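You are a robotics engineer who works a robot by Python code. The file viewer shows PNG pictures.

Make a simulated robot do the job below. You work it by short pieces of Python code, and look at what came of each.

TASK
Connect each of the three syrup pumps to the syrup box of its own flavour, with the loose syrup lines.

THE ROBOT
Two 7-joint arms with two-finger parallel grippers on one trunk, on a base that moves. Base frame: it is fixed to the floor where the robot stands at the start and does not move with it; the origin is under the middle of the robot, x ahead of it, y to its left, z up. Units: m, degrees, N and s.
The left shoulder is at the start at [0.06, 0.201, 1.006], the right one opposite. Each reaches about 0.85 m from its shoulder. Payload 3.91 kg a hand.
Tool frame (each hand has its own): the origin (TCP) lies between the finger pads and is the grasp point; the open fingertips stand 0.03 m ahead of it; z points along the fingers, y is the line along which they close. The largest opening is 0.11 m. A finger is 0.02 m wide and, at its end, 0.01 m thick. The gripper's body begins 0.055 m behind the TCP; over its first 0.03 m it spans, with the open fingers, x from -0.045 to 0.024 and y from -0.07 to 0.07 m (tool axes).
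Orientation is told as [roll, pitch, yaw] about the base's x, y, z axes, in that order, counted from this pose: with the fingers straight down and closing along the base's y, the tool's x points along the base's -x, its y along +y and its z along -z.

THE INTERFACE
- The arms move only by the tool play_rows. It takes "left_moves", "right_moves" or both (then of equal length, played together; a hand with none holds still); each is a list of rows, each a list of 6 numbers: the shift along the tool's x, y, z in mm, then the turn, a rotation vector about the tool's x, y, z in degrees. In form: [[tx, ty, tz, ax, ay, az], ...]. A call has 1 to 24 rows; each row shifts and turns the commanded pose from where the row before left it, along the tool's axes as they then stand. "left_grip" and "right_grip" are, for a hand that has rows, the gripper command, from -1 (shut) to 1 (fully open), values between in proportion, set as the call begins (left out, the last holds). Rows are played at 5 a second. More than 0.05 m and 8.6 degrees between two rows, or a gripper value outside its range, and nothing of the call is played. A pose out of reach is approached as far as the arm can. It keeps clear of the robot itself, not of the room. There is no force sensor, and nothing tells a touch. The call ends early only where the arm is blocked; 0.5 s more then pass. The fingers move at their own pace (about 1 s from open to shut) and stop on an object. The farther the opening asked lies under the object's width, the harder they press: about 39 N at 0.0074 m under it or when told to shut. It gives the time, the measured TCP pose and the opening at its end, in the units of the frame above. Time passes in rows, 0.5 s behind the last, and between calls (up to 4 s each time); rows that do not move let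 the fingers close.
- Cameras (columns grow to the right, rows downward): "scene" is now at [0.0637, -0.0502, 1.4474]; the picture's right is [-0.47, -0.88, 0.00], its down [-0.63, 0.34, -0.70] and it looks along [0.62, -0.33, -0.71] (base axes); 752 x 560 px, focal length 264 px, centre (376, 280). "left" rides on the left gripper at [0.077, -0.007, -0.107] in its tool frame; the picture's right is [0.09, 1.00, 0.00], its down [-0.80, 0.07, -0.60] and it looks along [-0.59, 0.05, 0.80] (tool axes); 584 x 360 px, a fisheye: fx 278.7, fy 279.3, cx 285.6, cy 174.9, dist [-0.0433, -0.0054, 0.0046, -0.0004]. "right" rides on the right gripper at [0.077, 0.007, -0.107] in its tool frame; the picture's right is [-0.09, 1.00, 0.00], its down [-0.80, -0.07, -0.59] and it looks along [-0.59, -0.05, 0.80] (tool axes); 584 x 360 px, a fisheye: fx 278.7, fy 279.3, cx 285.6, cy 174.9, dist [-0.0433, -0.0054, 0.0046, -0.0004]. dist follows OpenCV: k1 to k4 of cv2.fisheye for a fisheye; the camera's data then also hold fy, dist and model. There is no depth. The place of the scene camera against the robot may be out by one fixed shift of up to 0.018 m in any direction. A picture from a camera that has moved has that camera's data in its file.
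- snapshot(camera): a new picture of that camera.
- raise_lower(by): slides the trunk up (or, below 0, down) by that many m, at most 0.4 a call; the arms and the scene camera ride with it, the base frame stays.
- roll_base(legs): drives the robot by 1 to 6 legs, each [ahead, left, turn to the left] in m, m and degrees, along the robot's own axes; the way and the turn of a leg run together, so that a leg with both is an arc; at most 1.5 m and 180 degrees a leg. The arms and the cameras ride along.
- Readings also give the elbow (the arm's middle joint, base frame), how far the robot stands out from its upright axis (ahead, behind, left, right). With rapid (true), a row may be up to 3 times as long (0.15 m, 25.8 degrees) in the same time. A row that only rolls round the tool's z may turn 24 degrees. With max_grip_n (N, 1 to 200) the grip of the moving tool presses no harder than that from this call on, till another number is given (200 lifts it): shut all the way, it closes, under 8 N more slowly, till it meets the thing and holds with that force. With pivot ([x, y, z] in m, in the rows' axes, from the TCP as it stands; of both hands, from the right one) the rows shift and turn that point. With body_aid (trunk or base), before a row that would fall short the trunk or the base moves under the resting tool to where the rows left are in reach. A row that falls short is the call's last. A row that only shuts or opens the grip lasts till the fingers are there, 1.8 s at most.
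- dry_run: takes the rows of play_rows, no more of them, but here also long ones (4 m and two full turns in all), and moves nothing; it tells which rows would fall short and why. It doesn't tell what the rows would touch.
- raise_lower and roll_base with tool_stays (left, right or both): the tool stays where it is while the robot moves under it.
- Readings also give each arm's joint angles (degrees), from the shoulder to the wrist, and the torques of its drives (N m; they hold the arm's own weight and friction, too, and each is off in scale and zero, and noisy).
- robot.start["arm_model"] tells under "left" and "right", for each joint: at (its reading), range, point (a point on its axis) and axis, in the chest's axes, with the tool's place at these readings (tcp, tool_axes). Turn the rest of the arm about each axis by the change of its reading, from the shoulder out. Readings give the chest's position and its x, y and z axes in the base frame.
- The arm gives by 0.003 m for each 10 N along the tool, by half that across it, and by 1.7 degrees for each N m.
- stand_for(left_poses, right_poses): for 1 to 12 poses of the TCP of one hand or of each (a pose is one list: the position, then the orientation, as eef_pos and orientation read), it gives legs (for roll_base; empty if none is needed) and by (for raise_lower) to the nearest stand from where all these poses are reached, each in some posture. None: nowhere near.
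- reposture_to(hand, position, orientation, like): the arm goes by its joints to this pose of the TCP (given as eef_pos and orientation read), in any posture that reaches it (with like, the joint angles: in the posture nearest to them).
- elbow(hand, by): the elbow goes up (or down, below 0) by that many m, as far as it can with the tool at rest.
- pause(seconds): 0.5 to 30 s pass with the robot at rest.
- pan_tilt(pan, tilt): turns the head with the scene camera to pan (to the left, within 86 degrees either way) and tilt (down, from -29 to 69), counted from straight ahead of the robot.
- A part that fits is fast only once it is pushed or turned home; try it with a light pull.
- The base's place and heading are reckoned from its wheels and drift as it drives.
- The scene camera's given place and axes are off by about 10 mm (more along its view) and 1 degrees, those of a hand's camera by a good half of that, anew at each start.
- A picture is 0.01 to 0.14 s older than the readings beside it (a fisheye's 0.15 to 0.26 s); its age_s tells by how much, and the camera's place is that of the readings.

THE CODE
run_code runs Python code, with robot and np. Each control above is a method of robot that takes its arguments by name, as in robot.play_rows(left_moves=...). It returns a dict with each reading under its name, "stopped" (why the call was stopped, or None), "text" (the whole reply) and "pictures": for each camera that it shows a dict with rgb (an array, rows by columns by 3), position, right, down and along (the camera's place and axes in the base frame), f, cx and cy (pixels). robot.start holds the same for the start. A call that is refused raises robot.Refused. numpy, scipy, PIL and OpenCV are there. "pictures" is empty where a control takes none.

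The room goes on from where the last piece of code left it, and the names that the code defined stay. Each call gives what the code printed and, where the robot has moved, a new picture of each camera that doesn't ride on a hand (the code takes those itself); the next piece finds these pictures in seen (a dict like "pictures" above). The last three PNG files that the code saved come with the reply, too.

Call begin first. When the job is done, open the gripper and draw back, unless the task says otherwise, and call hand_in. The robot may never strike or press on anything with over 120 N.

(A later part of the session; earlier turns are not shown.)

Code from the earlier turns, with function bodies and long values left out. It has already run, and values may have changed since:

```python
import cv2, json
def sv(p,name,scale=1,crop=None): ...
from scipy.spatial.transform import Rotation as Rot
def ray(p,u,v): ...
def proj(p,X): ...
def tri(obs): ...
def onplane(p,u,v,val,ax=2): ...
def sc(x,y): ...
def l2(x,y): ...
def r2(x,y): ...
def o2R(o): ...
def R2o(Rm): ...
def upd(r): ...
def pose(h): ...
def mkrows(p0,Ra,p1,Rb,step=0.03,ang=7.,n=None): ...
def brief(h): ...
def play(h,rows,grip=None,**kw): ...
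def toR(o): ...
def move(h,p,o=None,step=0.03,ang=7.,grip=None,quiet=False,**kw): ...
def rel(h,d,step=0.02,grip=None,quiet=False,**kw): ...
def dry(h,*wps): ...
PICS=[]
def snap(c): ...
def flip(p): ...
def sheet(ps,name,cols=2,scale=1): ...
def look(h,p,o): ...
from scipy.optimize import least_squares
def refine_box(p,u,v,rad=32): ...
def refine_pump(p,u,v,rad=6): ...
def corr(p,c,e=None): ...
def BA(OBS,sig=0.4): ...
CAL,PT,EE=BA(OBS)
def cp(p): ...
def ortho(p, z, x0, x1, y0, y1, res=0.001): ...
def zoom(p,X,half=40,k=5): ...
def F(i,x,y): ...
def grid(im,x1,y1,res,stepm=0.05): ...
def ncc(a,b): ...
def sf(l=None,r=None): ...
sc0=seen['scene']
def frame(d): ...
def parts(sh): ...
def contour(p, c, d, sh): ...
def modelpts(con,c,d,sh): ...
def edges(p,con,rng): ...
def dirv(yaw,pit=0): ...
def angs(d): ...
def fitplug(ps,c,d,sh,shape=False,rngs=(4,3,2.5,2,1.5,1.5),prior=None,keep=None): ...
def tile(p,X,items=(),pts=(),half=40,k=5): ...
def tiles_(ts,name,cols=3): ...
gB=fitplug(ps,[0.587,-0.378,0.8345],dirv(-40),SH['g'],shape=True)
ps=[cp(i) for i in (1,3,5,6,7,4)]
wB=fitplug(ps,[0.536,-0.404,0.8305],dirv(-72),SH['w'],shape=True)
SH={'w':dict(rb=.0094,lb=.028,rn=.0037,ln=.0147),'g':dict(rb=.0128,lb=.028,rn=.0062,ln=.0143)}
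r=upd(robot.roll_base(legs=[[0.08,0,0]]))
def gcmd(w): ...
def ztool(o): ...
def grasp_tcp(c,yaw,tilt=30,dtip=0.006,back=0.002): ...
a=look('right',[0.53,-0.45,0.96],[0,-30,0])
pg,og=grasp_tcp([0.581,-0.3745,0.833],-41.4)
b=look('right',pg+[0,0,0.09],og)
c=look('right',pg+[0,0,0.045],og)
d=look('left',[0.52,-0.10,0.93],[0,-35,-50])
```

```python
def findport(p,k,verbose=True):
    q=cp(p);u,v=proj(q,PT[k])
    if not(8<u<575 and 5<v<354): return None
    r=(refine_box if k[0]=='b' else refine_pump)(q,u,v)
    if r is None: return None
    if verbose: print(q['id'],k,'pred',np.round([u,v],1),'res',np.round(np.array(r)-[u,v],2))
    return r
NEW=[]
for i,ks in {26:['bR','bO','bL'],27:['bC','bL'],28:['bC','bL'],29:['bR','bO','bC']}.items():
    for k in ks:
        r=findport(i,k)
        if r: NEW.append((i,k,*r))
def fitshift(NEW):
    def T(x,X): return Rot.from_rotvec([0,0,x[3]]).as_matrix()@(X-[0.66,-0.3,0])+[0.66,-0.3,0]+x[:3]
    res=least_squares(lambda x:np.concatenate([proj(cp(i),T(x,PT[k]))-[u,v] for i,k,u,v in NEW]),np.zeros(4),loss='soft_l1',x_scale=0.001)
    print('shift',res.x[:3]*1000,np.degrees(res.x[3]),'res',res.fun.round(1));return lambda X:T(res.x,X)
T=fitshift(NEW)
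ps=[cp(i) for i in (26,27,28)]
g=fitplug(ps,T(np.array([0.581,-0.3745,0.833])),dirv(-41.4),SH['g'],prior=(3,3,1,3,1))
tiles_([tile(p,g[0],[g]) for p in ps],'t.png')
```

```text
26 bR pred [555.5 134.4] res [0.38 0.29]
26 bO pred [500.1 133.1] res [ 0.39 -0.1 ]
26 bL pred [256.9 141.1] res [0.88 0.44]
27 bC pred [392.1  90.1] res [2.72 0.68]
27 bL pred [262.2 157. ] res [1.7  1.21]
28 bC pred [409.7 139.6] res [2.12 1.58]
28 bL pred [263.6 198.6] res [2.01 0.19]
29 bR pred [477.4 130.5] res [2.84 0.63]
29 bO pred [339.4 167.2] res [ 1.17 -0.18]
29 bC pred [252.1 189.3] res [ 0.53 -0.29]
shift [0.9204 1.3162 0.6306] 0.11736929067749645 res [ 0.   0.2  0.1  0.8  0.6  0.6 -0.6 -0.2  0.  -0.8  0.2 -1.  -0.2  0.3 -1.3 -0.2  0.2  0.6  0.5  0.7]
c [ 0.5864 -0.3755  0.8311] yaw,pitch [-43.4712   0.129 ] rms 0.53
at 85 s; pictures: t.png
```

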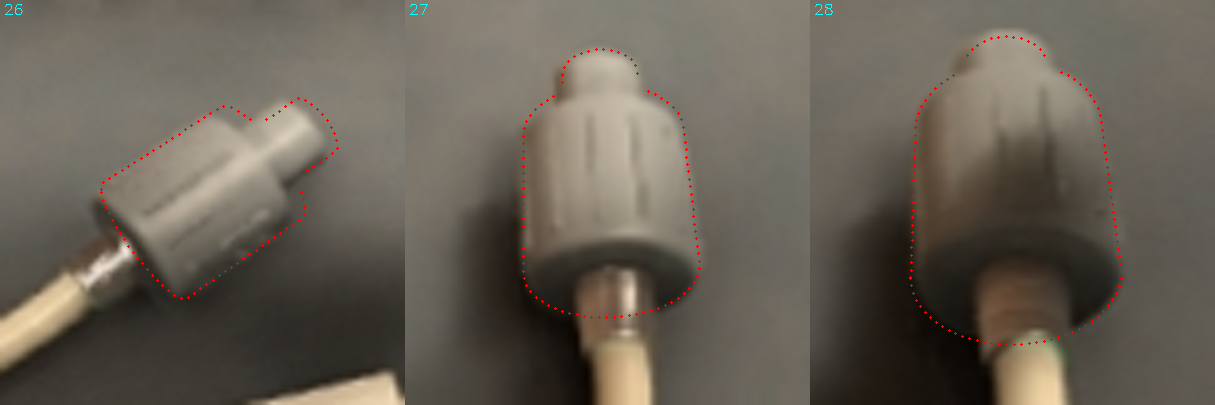

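```python
PT={k:T(v) for k,v in PT.items()}
CMD={h:pose(h) for h in('left','right')}
def blend(h,g=0.3,show=False):
    p,Rm=pose(h);p0,Ra=CMD[h];dp=p-p0;dr=Rot.from_matrix(Ra.T@Rm).as_rotvec()
    if show: print('   meas-cmd mm',(dp*1000).round(1),'deg',np.degrees(dr).round(2))
    if np.linalg.norm(dp)>0.005 or np.linalg.norm(dr)>0.03: g=1;print('   RESYNC',dp*1000,np.degrees(dr))
    CMD[h]=(p0+g*dp,Ra@Rot.from_rotvec(g*dr).as_matrix())
def go(h,p=None,o=None,d=None,step=0.025,ang=6.,grip=None,g=0.3,quiet=False,n=None,settle=0.5,**kw):
    p0,Ra=CMD[h];Rb=Ra if o is None else toR(o)
    p1=np.array(p,float) if p is not None else p0+(np.array(d,float) if d is not None else 0)
    r=play(h,mkrows(p0,Ra,p1,Rb,step,ang,n),grip,**kw)
    CMD[h]=(p1,Rb);stopped=r['stopped']
    if settle: upd(robot.pause(seconds=settle))
    if not quiet: brief(h)
    if stopped: CMD[h]=pose(h);raise RuntimeError('stopped')
    if g is not None: blend(h,g,not quiet)
    return r
pg,og=grasp_tcp([0.583,-0.374,0.833],-42)
go('right',pg+[0,0,0.02],og)
go('right',pg,og,step=0.007)
a=snap('right')
go('left',[0.545,-0.21,0.90],[0,-38,-55])
b=snap('left')
sheet([a,b],'r.png',1,2)
```

```text
right pos [ 0.5723 -0.3656  0.8721] ori [-0.3, -30.1, -41.8] w 0.0499 j [-2.7, 55.6, 17.6, 109.0, -94.9, 56.8, 134.4] elb [0.4229, -0.4844, 1.2922] stop None chest z 1.1068
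   meas-cmd mm [-0.3 -1.  -1.7] deg [ 0.2  -0.1  -0.17]
right pos [ 0.5723 -0.3666  0.8538] ori [-0.3, -30.2, -41.8] w 0.0499 j [-2.7, 58.5, 16.3, 108.1, -97.5, 56.0, 136.8] elb [0.4305, -0.4805, 1.276] stop None chest z 1.1074
   meas-cmd mm [-0.3 -2.   0. ] deg [ 0.2  -0.2  -0.17]
left pos [ 0.5449 -0.2093  0.9001] ori [0.0, -37.9, -54.6] w 0.1098 j [-2.7, 47.0, 9.2, 117.5, -16.0, -6.9, -34.7] elb [0.389, 0.0413, 1.3275] stop None chest z 1.1074
   meas-cmd mm [-0.1  0.7  0.1] deg [-0.25  0.1  -0.32]
at 90 s; pictures: scene, r.png
```

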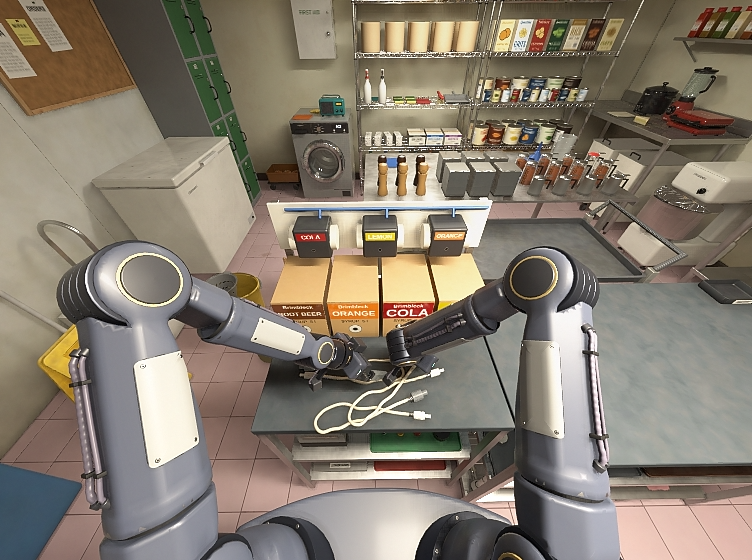

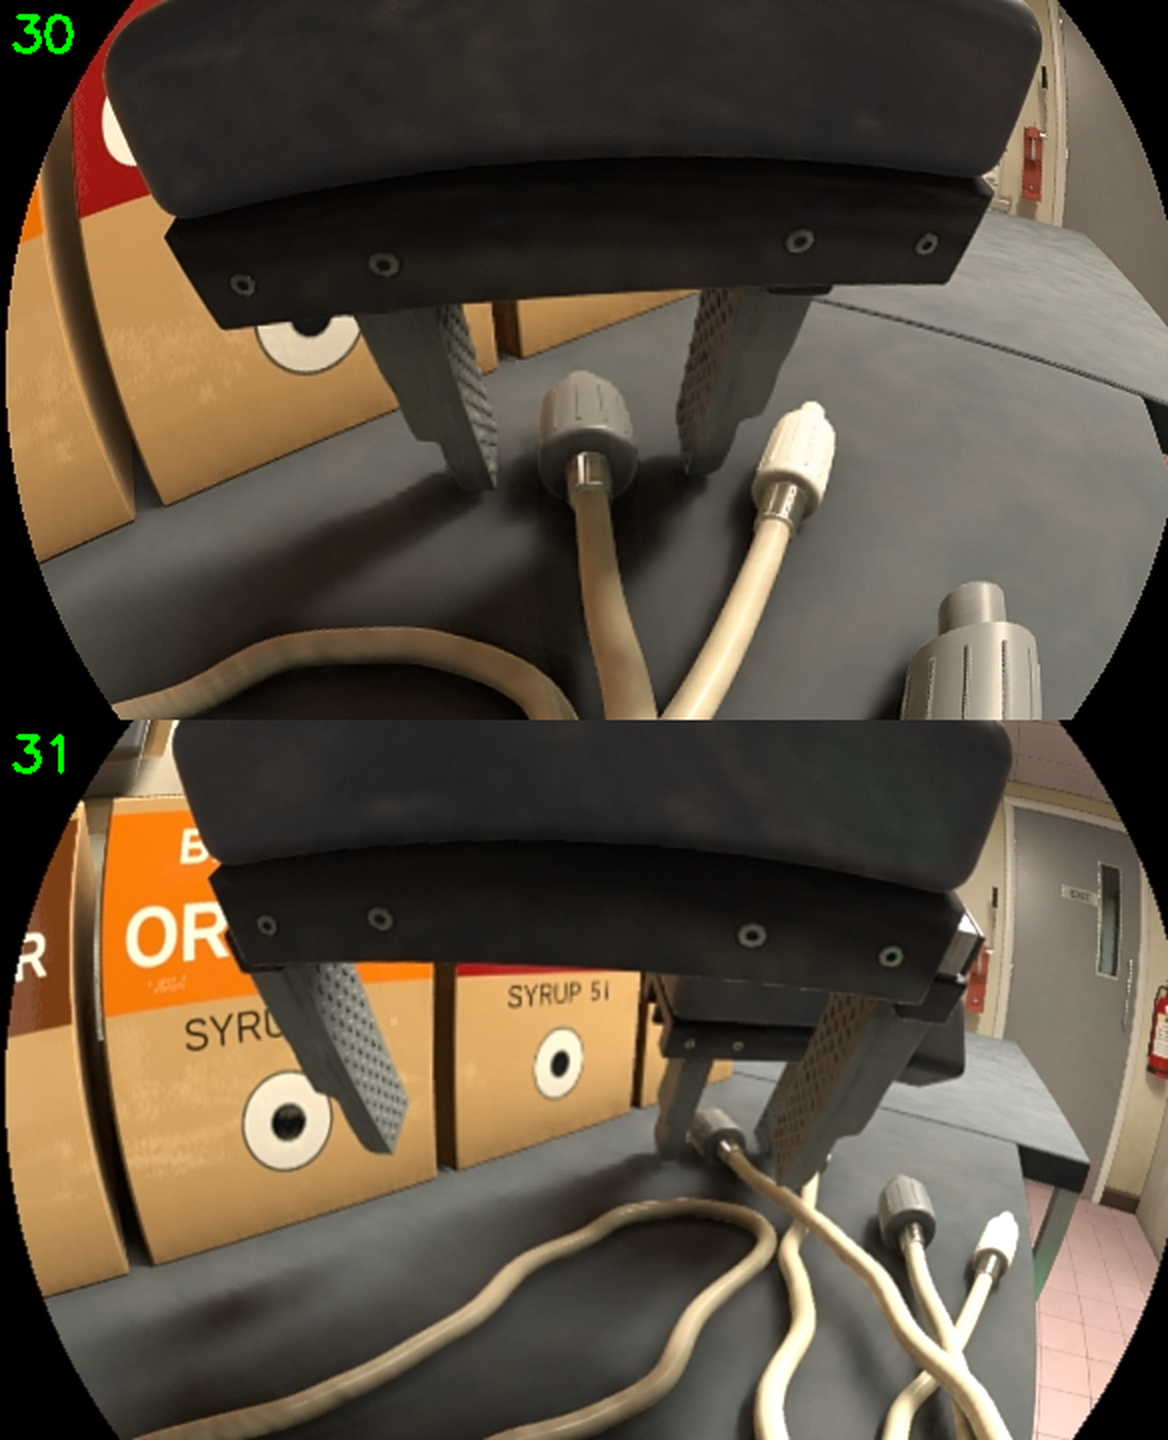

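```python
go('left',[0.50,-0.08,0.98],[0,-35,-45],quiet=True)
play('right',[[0]*6]*2,grip=-1);brief('right')
a=snap('right')
go('right',d=[0,0,0.04],step=0.01)
b=snap('right')
sheet([a,b],'r.png',1,2)
```

```text
right pos [ 0.5721 -0.3669  0.8537] ori [-0.4, -30.1, -41.9] w 0.0232 j [-2.7, 58.5, 16.3, 107.9, -97.0, 56.2, 136.7] elb [0.4311, -0.4796, 1.2756] stop None chest z 1.1074
right pos [ 0.5726 -0.3677  0.8939] ori [-0.5, -30.0, -42.0] w 0.0232 j [-2.6, 52.8, 19.4, 109.0, -91.6, 58.3, 131.2] elb [0.4128, -0.4887, 1.3045] stop None chest z 1.1072
   meas-cmd mm [ 0.1 -2.5  0.1] deg [0.44 0.06 0.05]
at 96 s; pictures: scene, r.png
```

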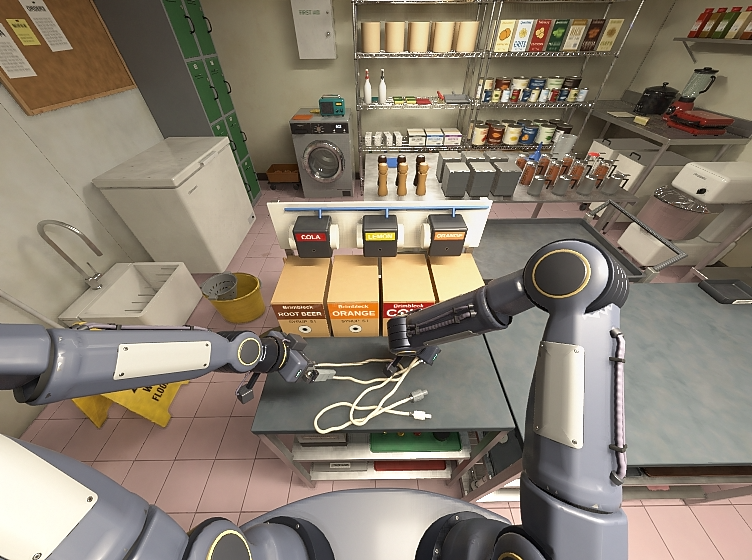

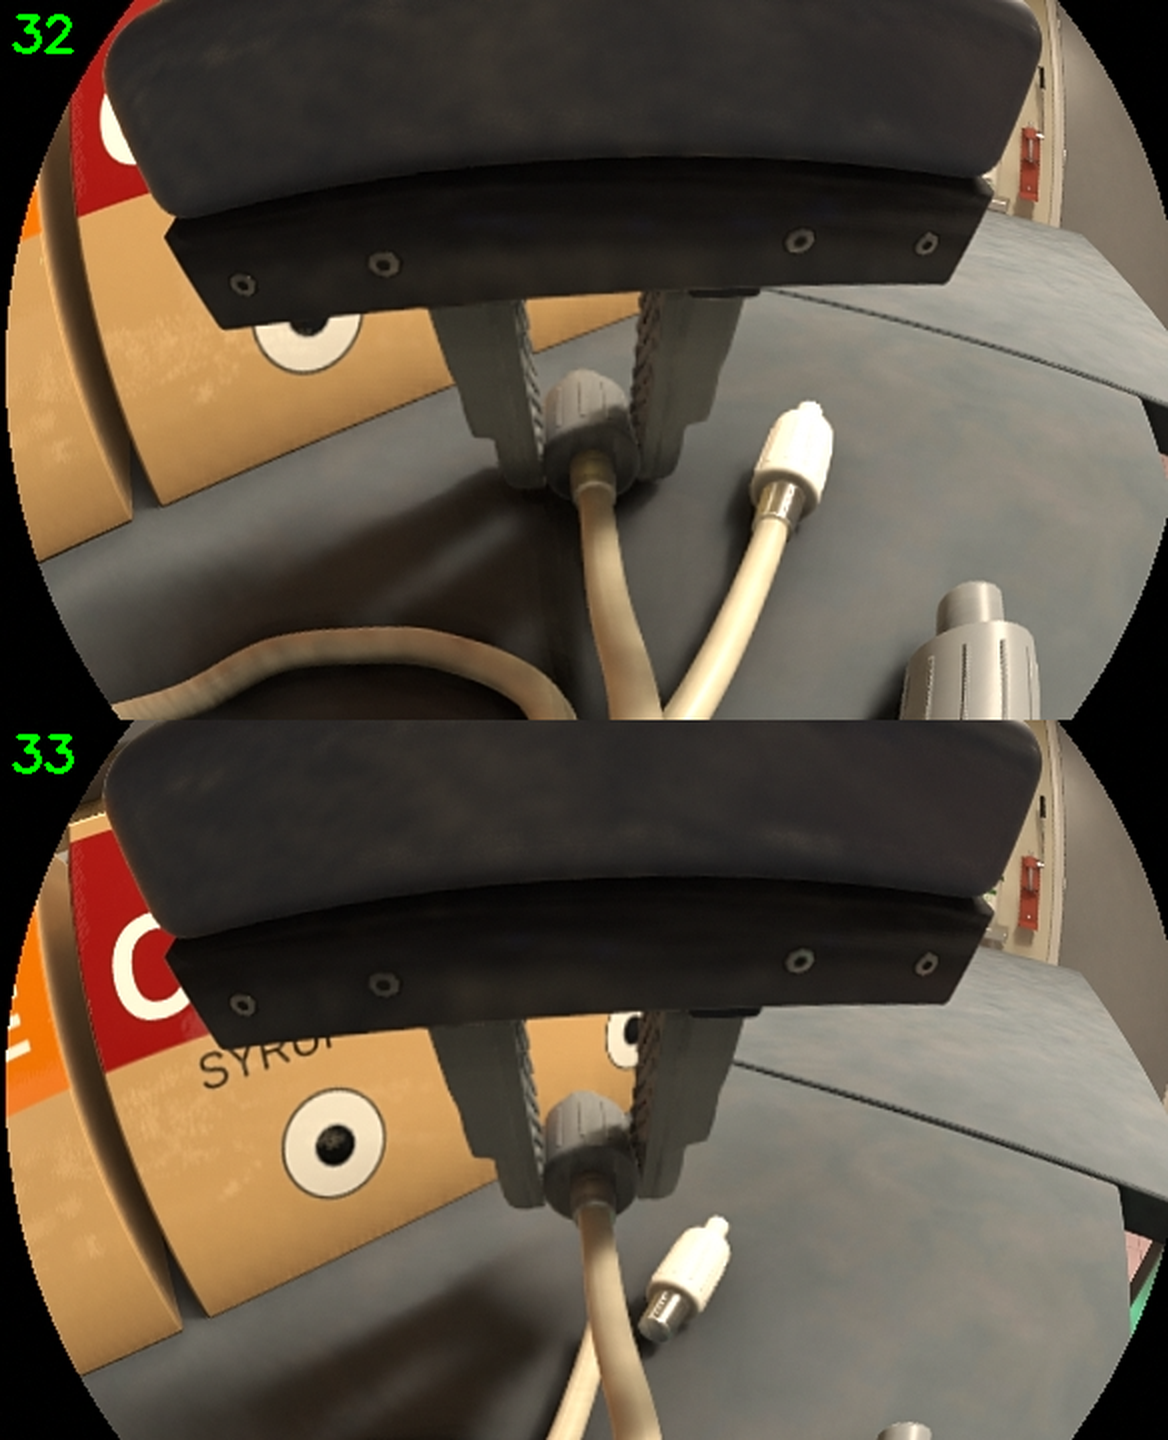

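```python
upd(robot.pause(seconds=1))
a=snap('right');b=snap('left');c=snap('scene')
sheet([a,b],'r.png',1,2)
sv(c,'s.png',5,(300,330,480,440))
```

```text
at 97 s; pictures: scene, r.png, s.png
```

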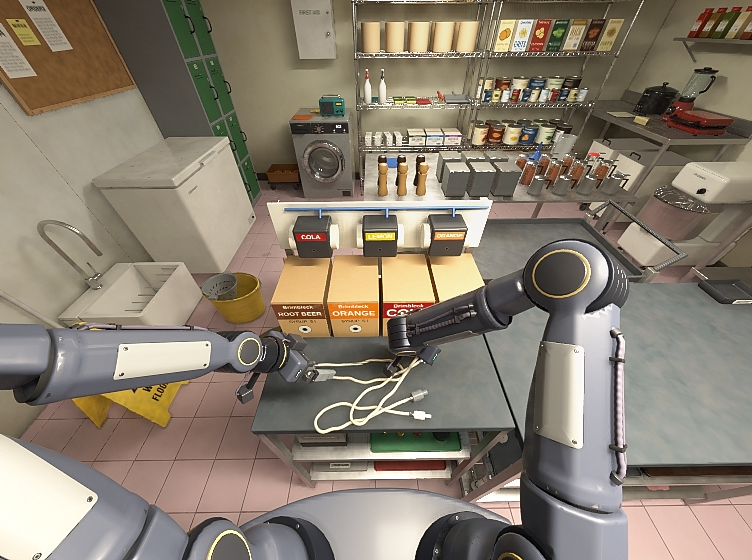

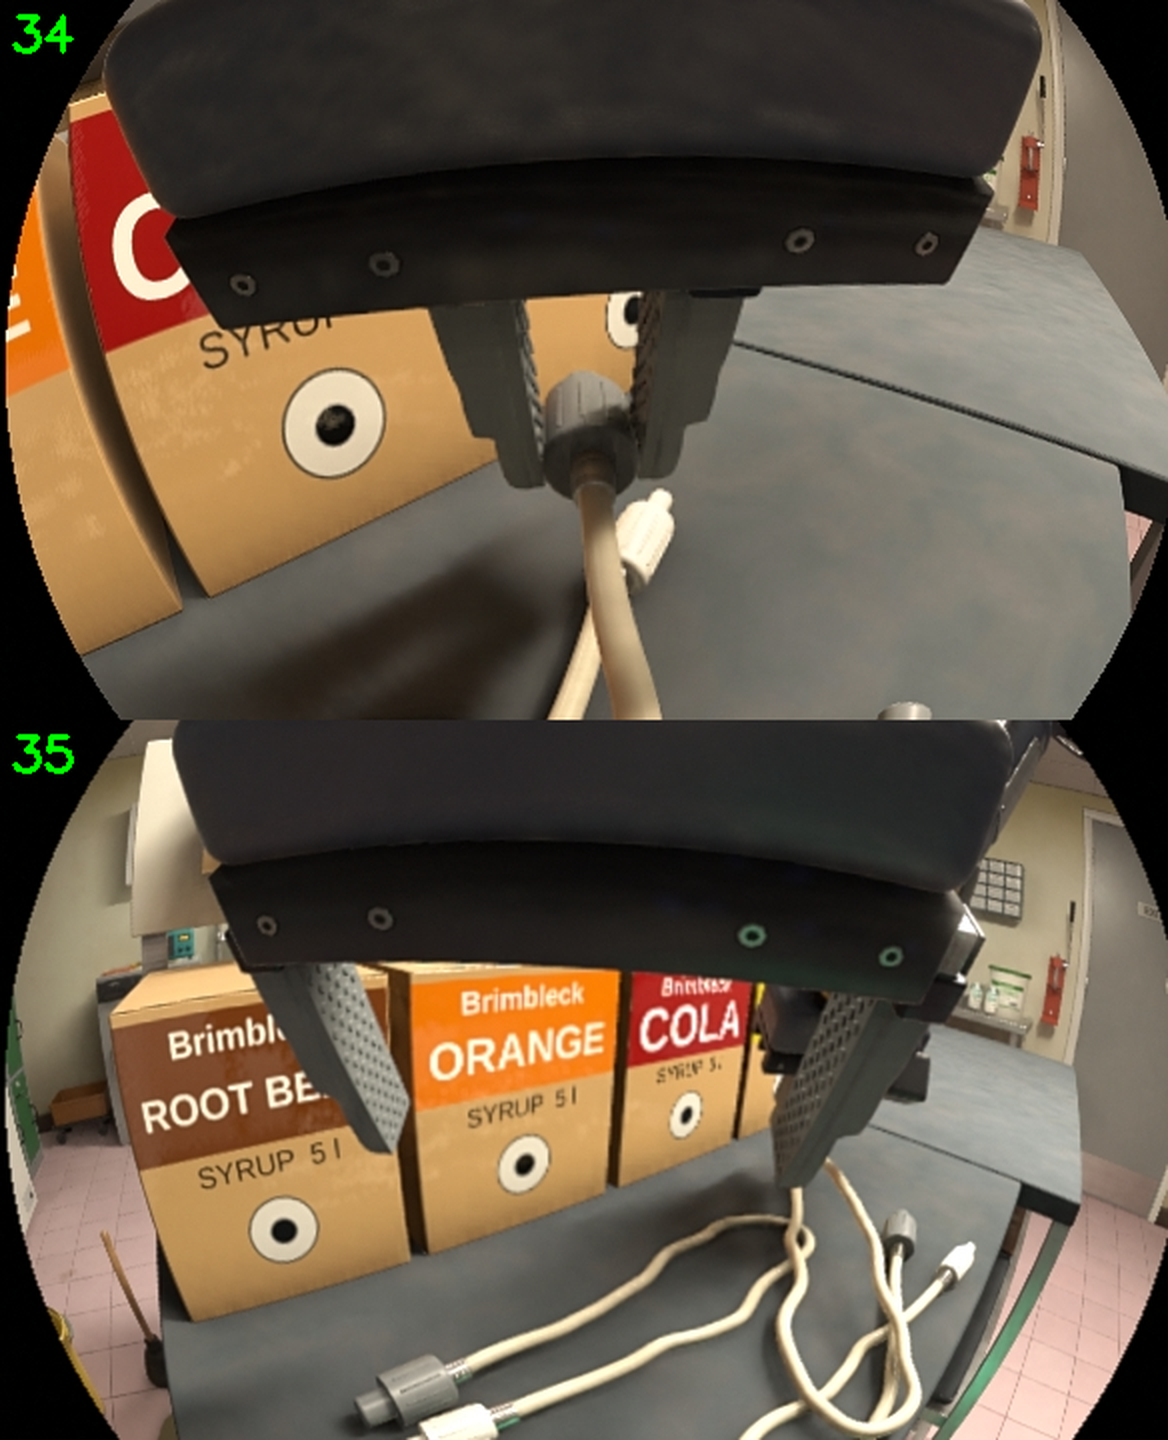

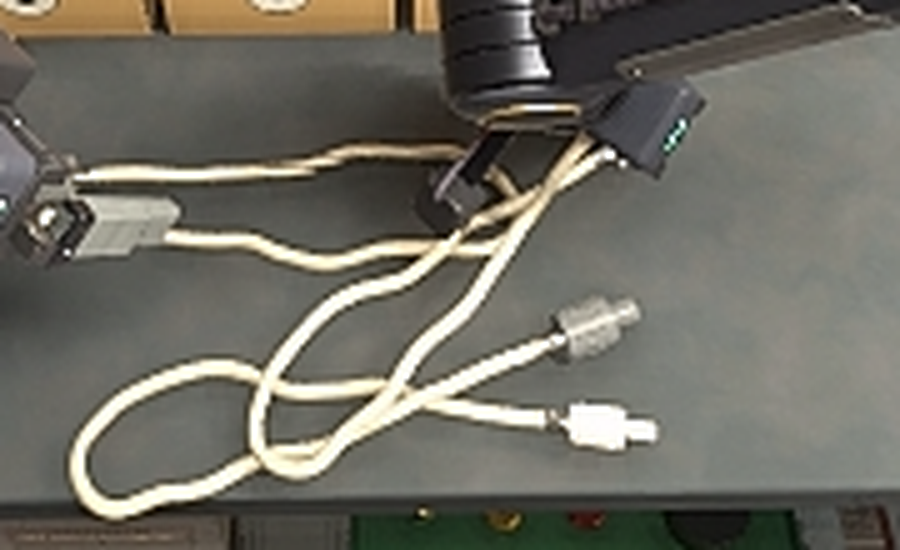

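```python
go('right',[0.545,-0.45,0.915],[0,-30,-35],step=0.012)
a=snap('right')
go('right',[0.575,-0.4875,0.895],[0,-30,0],step=0.012,ang=4)
upd(robot.pause(seconds=1))
b=snap('right');c=snap('scene')
sheet([a,b],'r.png',1,2)
sv(c,'s.png',5,(300,320,520,440))
```

```text
right pos [ 0.5447 -0.4504  0.915 ] ori [-0.2, -30.2, -35.3] w 0.0232 j [7.6, 39.3, 16.4, 121.5, -100.1, 47.3, 125.0] elb [0.3556, -0.5477, 1.3424] stop None chest z 1.1072
   meas-cmd mm [-0.3 -0.4  0. ] deg [ 0.35 -0.2   0.26]
right pos [ 0.5752 -0.4875  0.8953] ori [0.0, -30.0, 0.0] w 0.0232 j [20.2, 36.9, 10.9, 118.5, -120.4, 19.1, 98.0] elb [0.3337, -0.5899, 1.3364] stop None chest z 1.1063
   meas-cmd mm [0.2 0.  0.3] deg [0. 0. 0.]
at 104 s; pictures: scene, r.png, s.png
```

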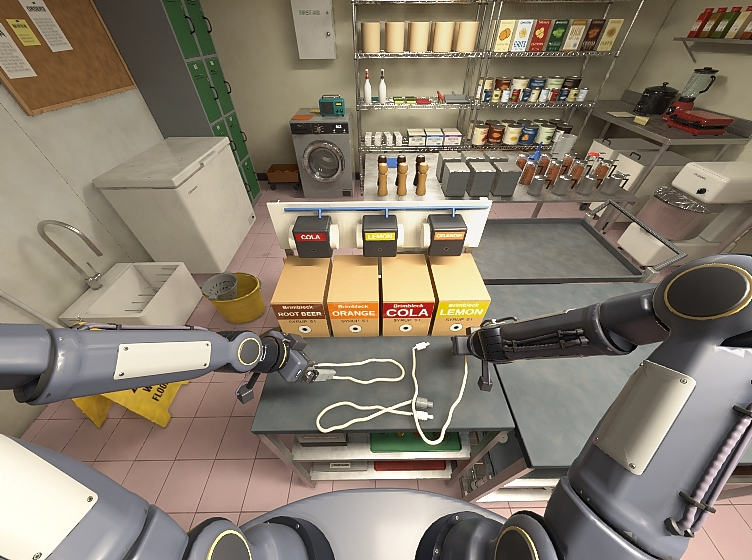

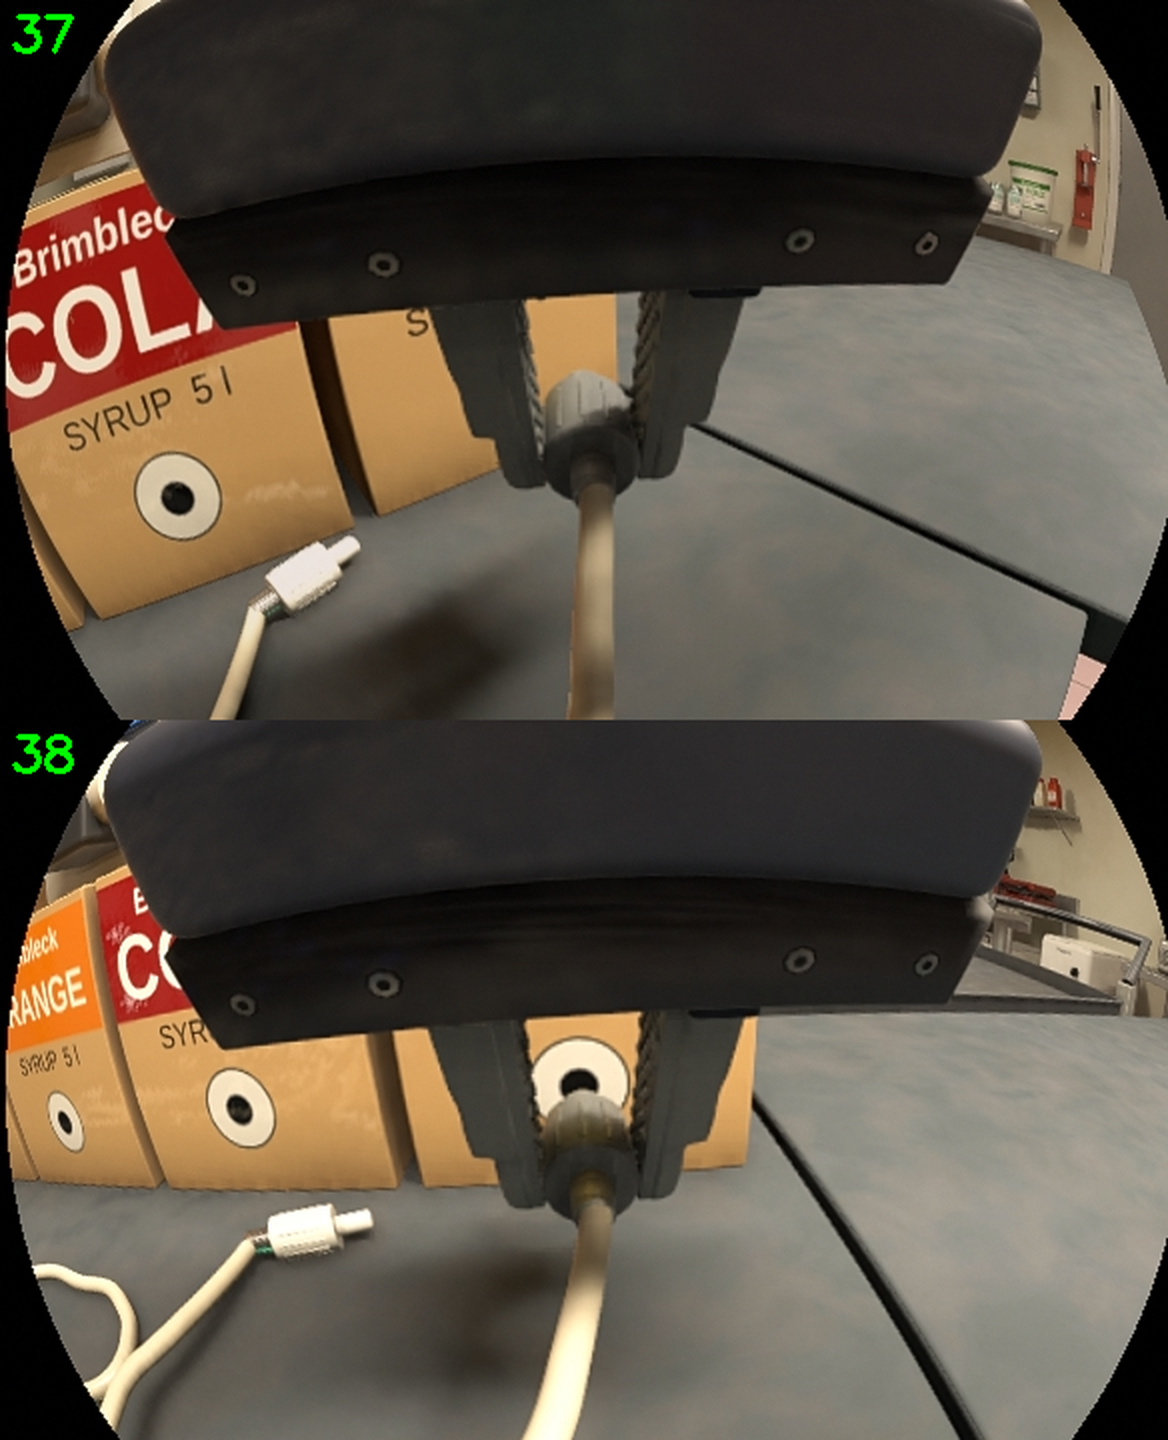

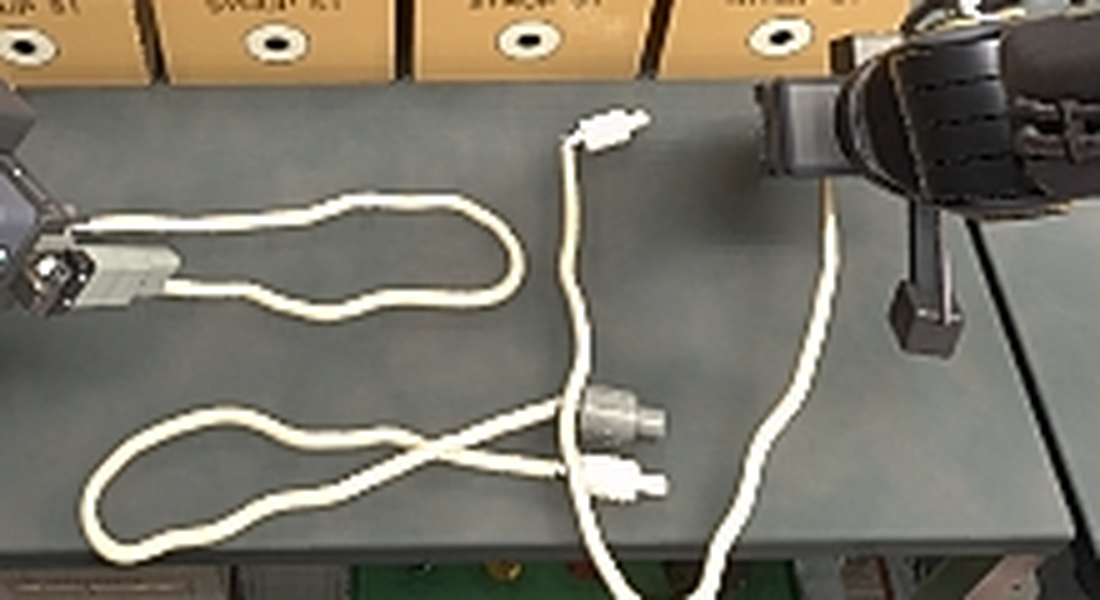

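```python
dry('left',([0.55,-0.2,0.93],[0,-40,-75]),([0.572,-0.34,0.89],[0,-42,-88]))
go('left',[0.55,-0.2,0.93],[0,-40,-75])
go('left',[0.572,-0.34,0.892],[0,-42,-88],step=0.015)
a=snap('left');b=snap('right')
sheet([a,b],'r.png',1,2)
```

```text
every row is in reach
left pos [ 0.5492 -0.1989  0.9298] ori [-0.2, -40.3, -74.9] w 0.1098 j [22.3, 49.5, 35.8, 110.1, -25.8, 17.4, -52.6] elb [0.383, 0.1394, 1.2801] stop None chest z 1.1063
   meas-cmd mm [-0.8  1.1 -0.2] deg [ 0.14 -0.3  -0.08]
left pos [ 0.5742 -0.338   0.8917] ori [-0.1, -41.9, -87.9] w 0.1098 j [5.1, 68.8, 35.0, 89.7, -28.3, 23.5, -54.7] elb [0.4575, 0.0363, 1.212] stop None chest z 1.1064
   meas-cmd mm [ 2.2  2.  -0.3] deg [ 0.03  0.1  -0.07]
at 110 s; pictures: scene, r.png
```

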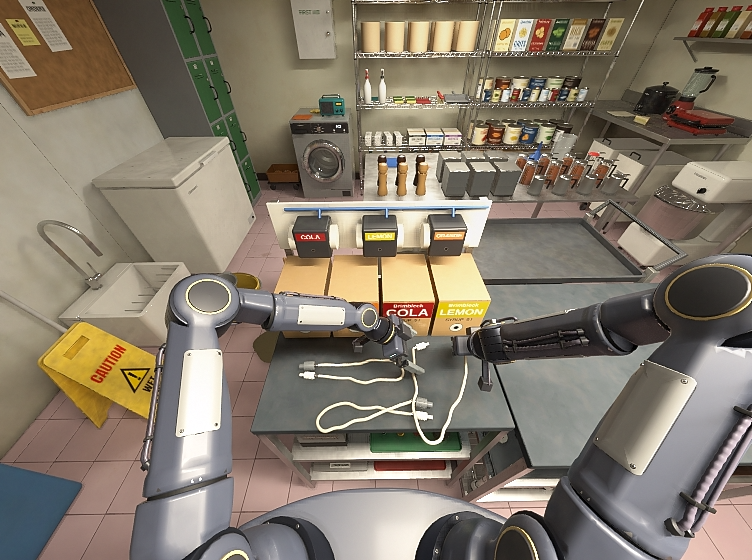

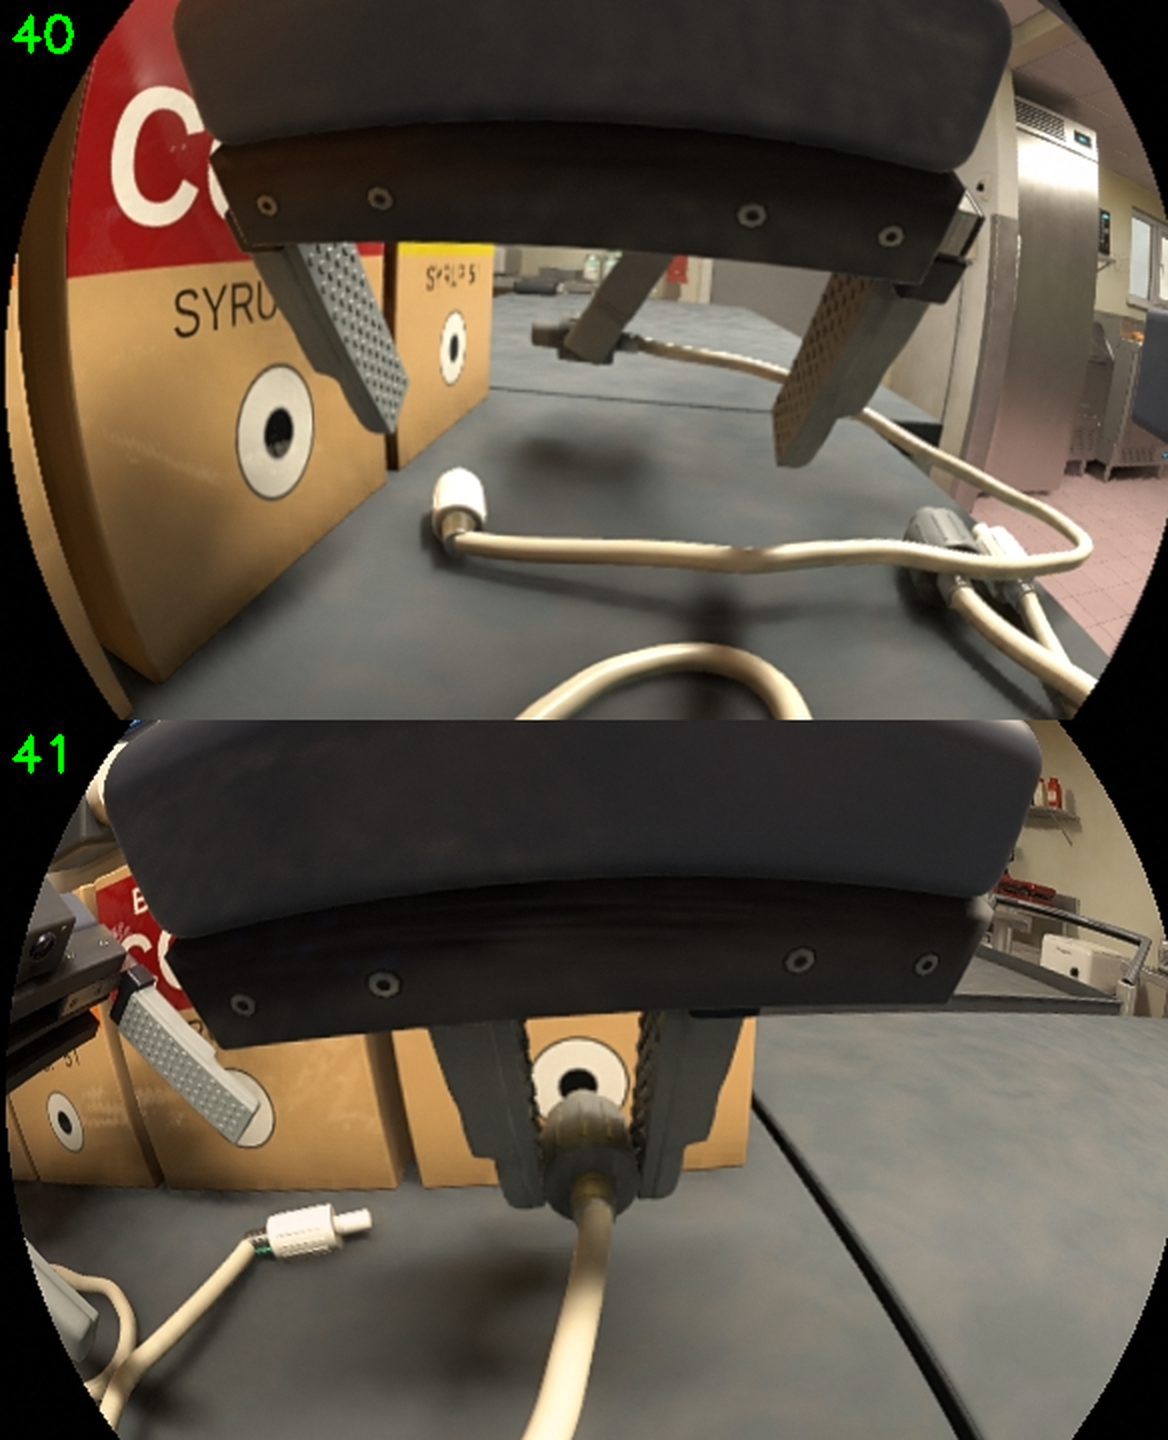

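```python
def nominal(h,tilt=30,dtip=0.006,back=0.002):
    p,Rm=pose(h);t=np.radians(tilt);dl=np.array([-np.cos(t),0,np.sin(t)])
    return p+Rm@(np.array([0,0,0.03-dtip])+dl*back),Rm@dl
c0,d0=nominal('right');print(c0,d0)
def keep_side(n,p,con,X):
    if n==0:
        s=(X-c0)@d0;return (s>0.009)|(con[:,0]==1)
    return np.ones(len(con),bool)
g=fitplug([cp(a),cp(b)],c0,d0,SH['g'],keep=keep_side,prior=(3,1,3,1,4))
findport(a,'bL');findport(a,'bC');findport(b,'bC');findport(b,'bO')
tiles_([tile(cp(a),g[0],[g],half=40,k=7),tile(cp(b),g[0],[g],[PT['bL']],half=40,k=7),tile(cp(a),g[0],[],half=40,k=7),tile(cp(a),PT['bL'],[],[PT['bL']],half=40,k=7)],'t.png',2)
print(PT)
```

```text
[ 0.5893 -0.488   0.8744] [ 1.  0. -0.]
c [ 0.5895 -0.4875  0.8764] yaw,pitch [ 0.9665 -3.9967] rms 0.54 
40 bL pred [358.5 183.9] res [-1.55  1.85]
40 bC pred [447.3 140.2] res [-1.66  2.9 ]
41 bC pred [463.  165.5] res [2.31 8.09]
41 bO pred [550.8 159. ] res [ 0.11 -0.09]
{'bC': array([ 0.6657, -0.3309,  0.8653]), 'bL': array([ 0.6646, -0.4875,  0.8649]), 'bO': array([ 0.6653, -0.1739,  0.8662]), 'bR': array([ 0.6642, -0.0191,  0.8667]), 'pC': array([ 0.7841, -0.0625,  1.0793]), 'pL': array([ 0.7846, -0.2526,  1.0793]), 'pO': array([ 0.7829, -0.4431,  1.0792])}
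at 110 s; pictures: t.png
```

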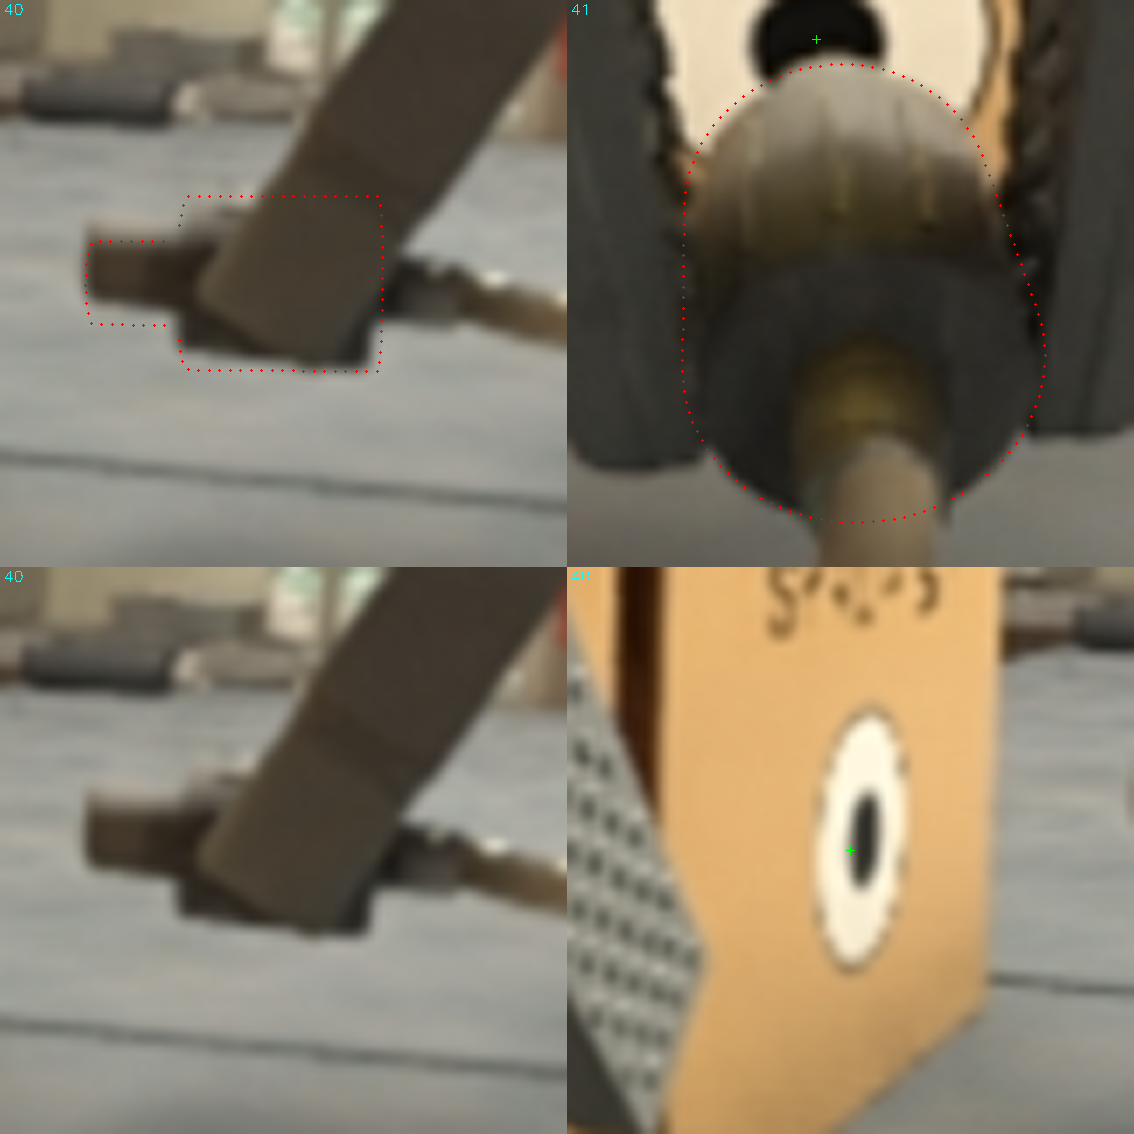

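```python
def regist(p,keys,verbose=True):
    if isinstance(p,(int,np.integer)): p=PICS[p]
    EE.pop(p['id'],None);ob=[]
    for k in keys:
        if isinstance(k,tuple): ob.append((k[0],np.array(k[1:],float)));continue
        r=findport(p,k,False)
        if r is not None: ob.append((k,np.array(r)))
    def f(e):
        q=corr(p,CAL[p['cam']],e);return np.r_[np.concatenate([(proj(q,PT[k])-uv)/0.3 for k,uv in ob]),e[:3]/0.0015,e[3:]/0.002]
    res=least_squares(f,np.zeros(6),x_scale=0.001,loss='soft_l1');EE[p['id']]=res.x
    if verbose: print('reg',p['id'],(res.x[:3]*1000).round(1),np.degrees(res.x[3:]).round(2),'res',(res.fun[:2*len(ob)]*.3).round(1))
    return cp(p)
qa=regist(a,['bL','bC'])
g=fitplug([qa,cp(b)],c0,d0,SH['g'],keep=lambda n,p,con,X:(keep_side(n,p,con,X)&((X[:,2]<c0[2]+0.003)|(n==1))),prior=(3,1,3,1,2),rngs=(2.5,2,1.5,1.5))
tiles_([tile(qa,c0,[(c0,d0,SH['g'])],half=40,k=7),tile(cp(b),c0,[(c0,d0,SH['g'])],half=40,k=7),tile(qa,c0,[g],half=40,k=7),tile(cp(b),c0,[g],half=40,k=7)],'t.png',2)
```

```text
reg 40 [ 1.3  0.2 -1.8] [0.04 0.01 0.05] res [ 0.1 -0.1 -0.   0. ]
c [ 0.5911 -0.488   0.8748] yaw,pitch [ 1.3017 -0.1697] rms 0.5
at 110 s; pictures: t.png
```

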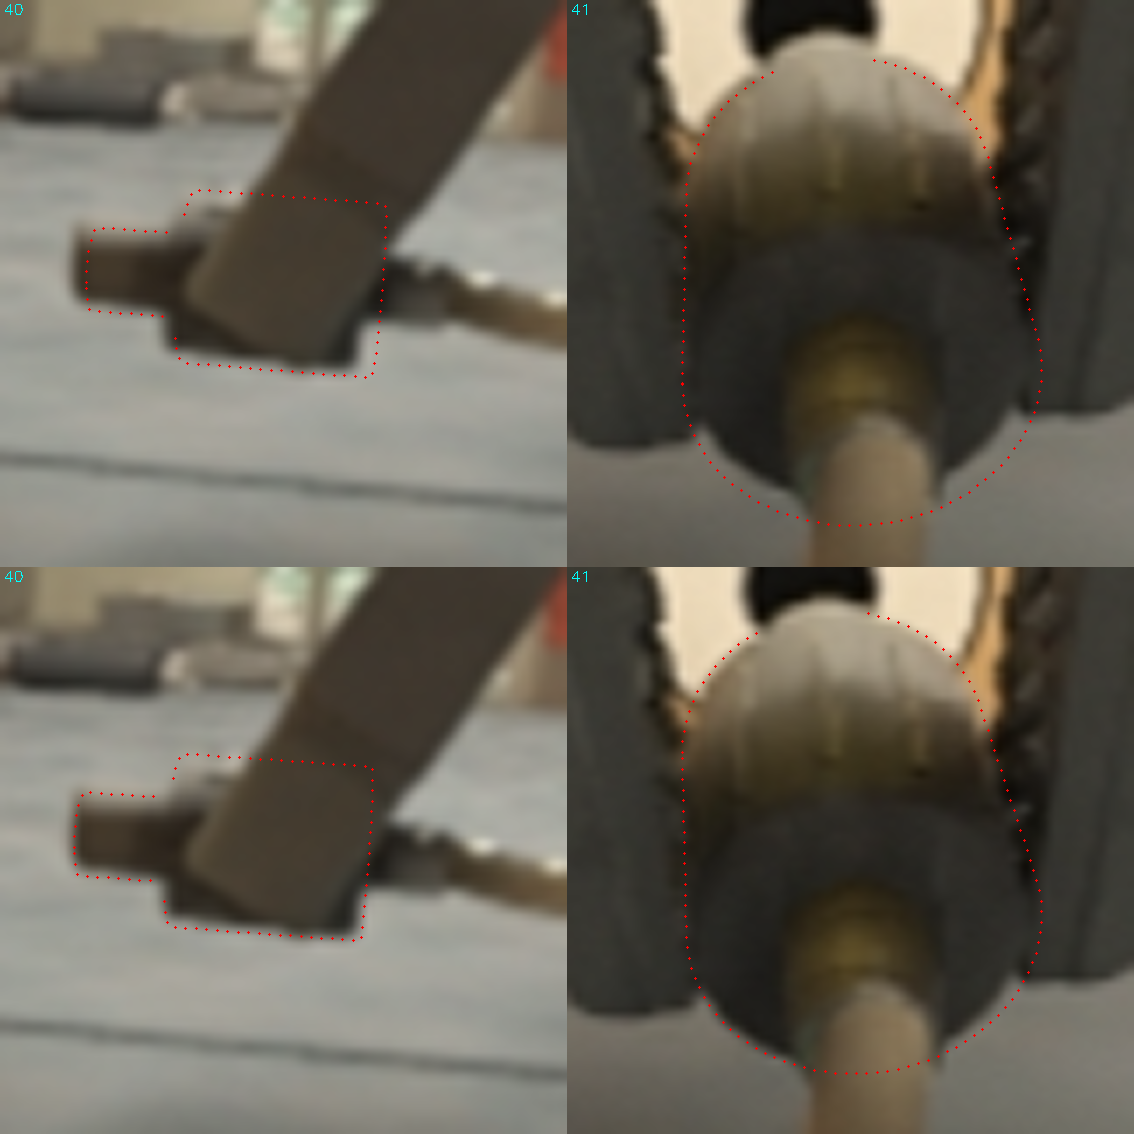

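```python
def hold(h,c,d):
    p,Rm=pose(h);return Rm.T@(c-p),Rm.T@d
def held(h,H,cmd=False):
    p,Rm=CMD[h] if cmd else pose(h);return p+Rm@H[0],Rm@H[1]
H=hold('right',np.array([0.5911,-0.488,0.8757]),dirv(0.5,0))
go('right',d=[0.039,0.0003,-0.0108],step=0.008)
a=snap('left');b=snap('right')
qa=regist(a,['bC']);c1,d1=held('right',H);print(c1,c1+d1*0.0283)
def view2(a,b,c1,d1,sh,key,k=7):
    qa,qb=cp(a),cp(b);tip=c1+d1*(sh['lb']/2+sh['ln'])
    ax=[PT[key]-[x,0,0] for x in(0,0.01,0.02,0.04,0.06)]
    tiles_([tile(qa,tip-d1*0.01,[(c1,d1,sh)],ax,half=40,k=k),tile(qb,tip-d1*0.01,[(c1,d1,sh)],ax[:1],half=40,k=k),tile(qa,tip-d1*0.01,half=40,k=k),tile(qb,tip-d1*0.01,half=40,k=k)],'t.png',2)
view2(a,b,c1,d1,SH['g'],'bL')
```

```text
right pos [ 0.616  -0.4859  0.8844] ori [0.0, -30.0, 0.0] w 0.0232 j [16.0, 41.7, 7.2, 110.4, -112.5, 16.7, 91.1] elb [0.3603, -0.5766, 1.3203] stop None chest z 1.1064
   meas-cmd mm [1.9 1.3 0.1] deg [0. 0. 0.]
reg 42 [ 0.6  1.2 -1.5] [0.02 0.01 0.02] res [ 0. -0.]
[ 0.6318 -0.4859  0.8649] [ 0.6601 -0.4857  0.8649]
at 112 s; pictures: scene, t.png
```

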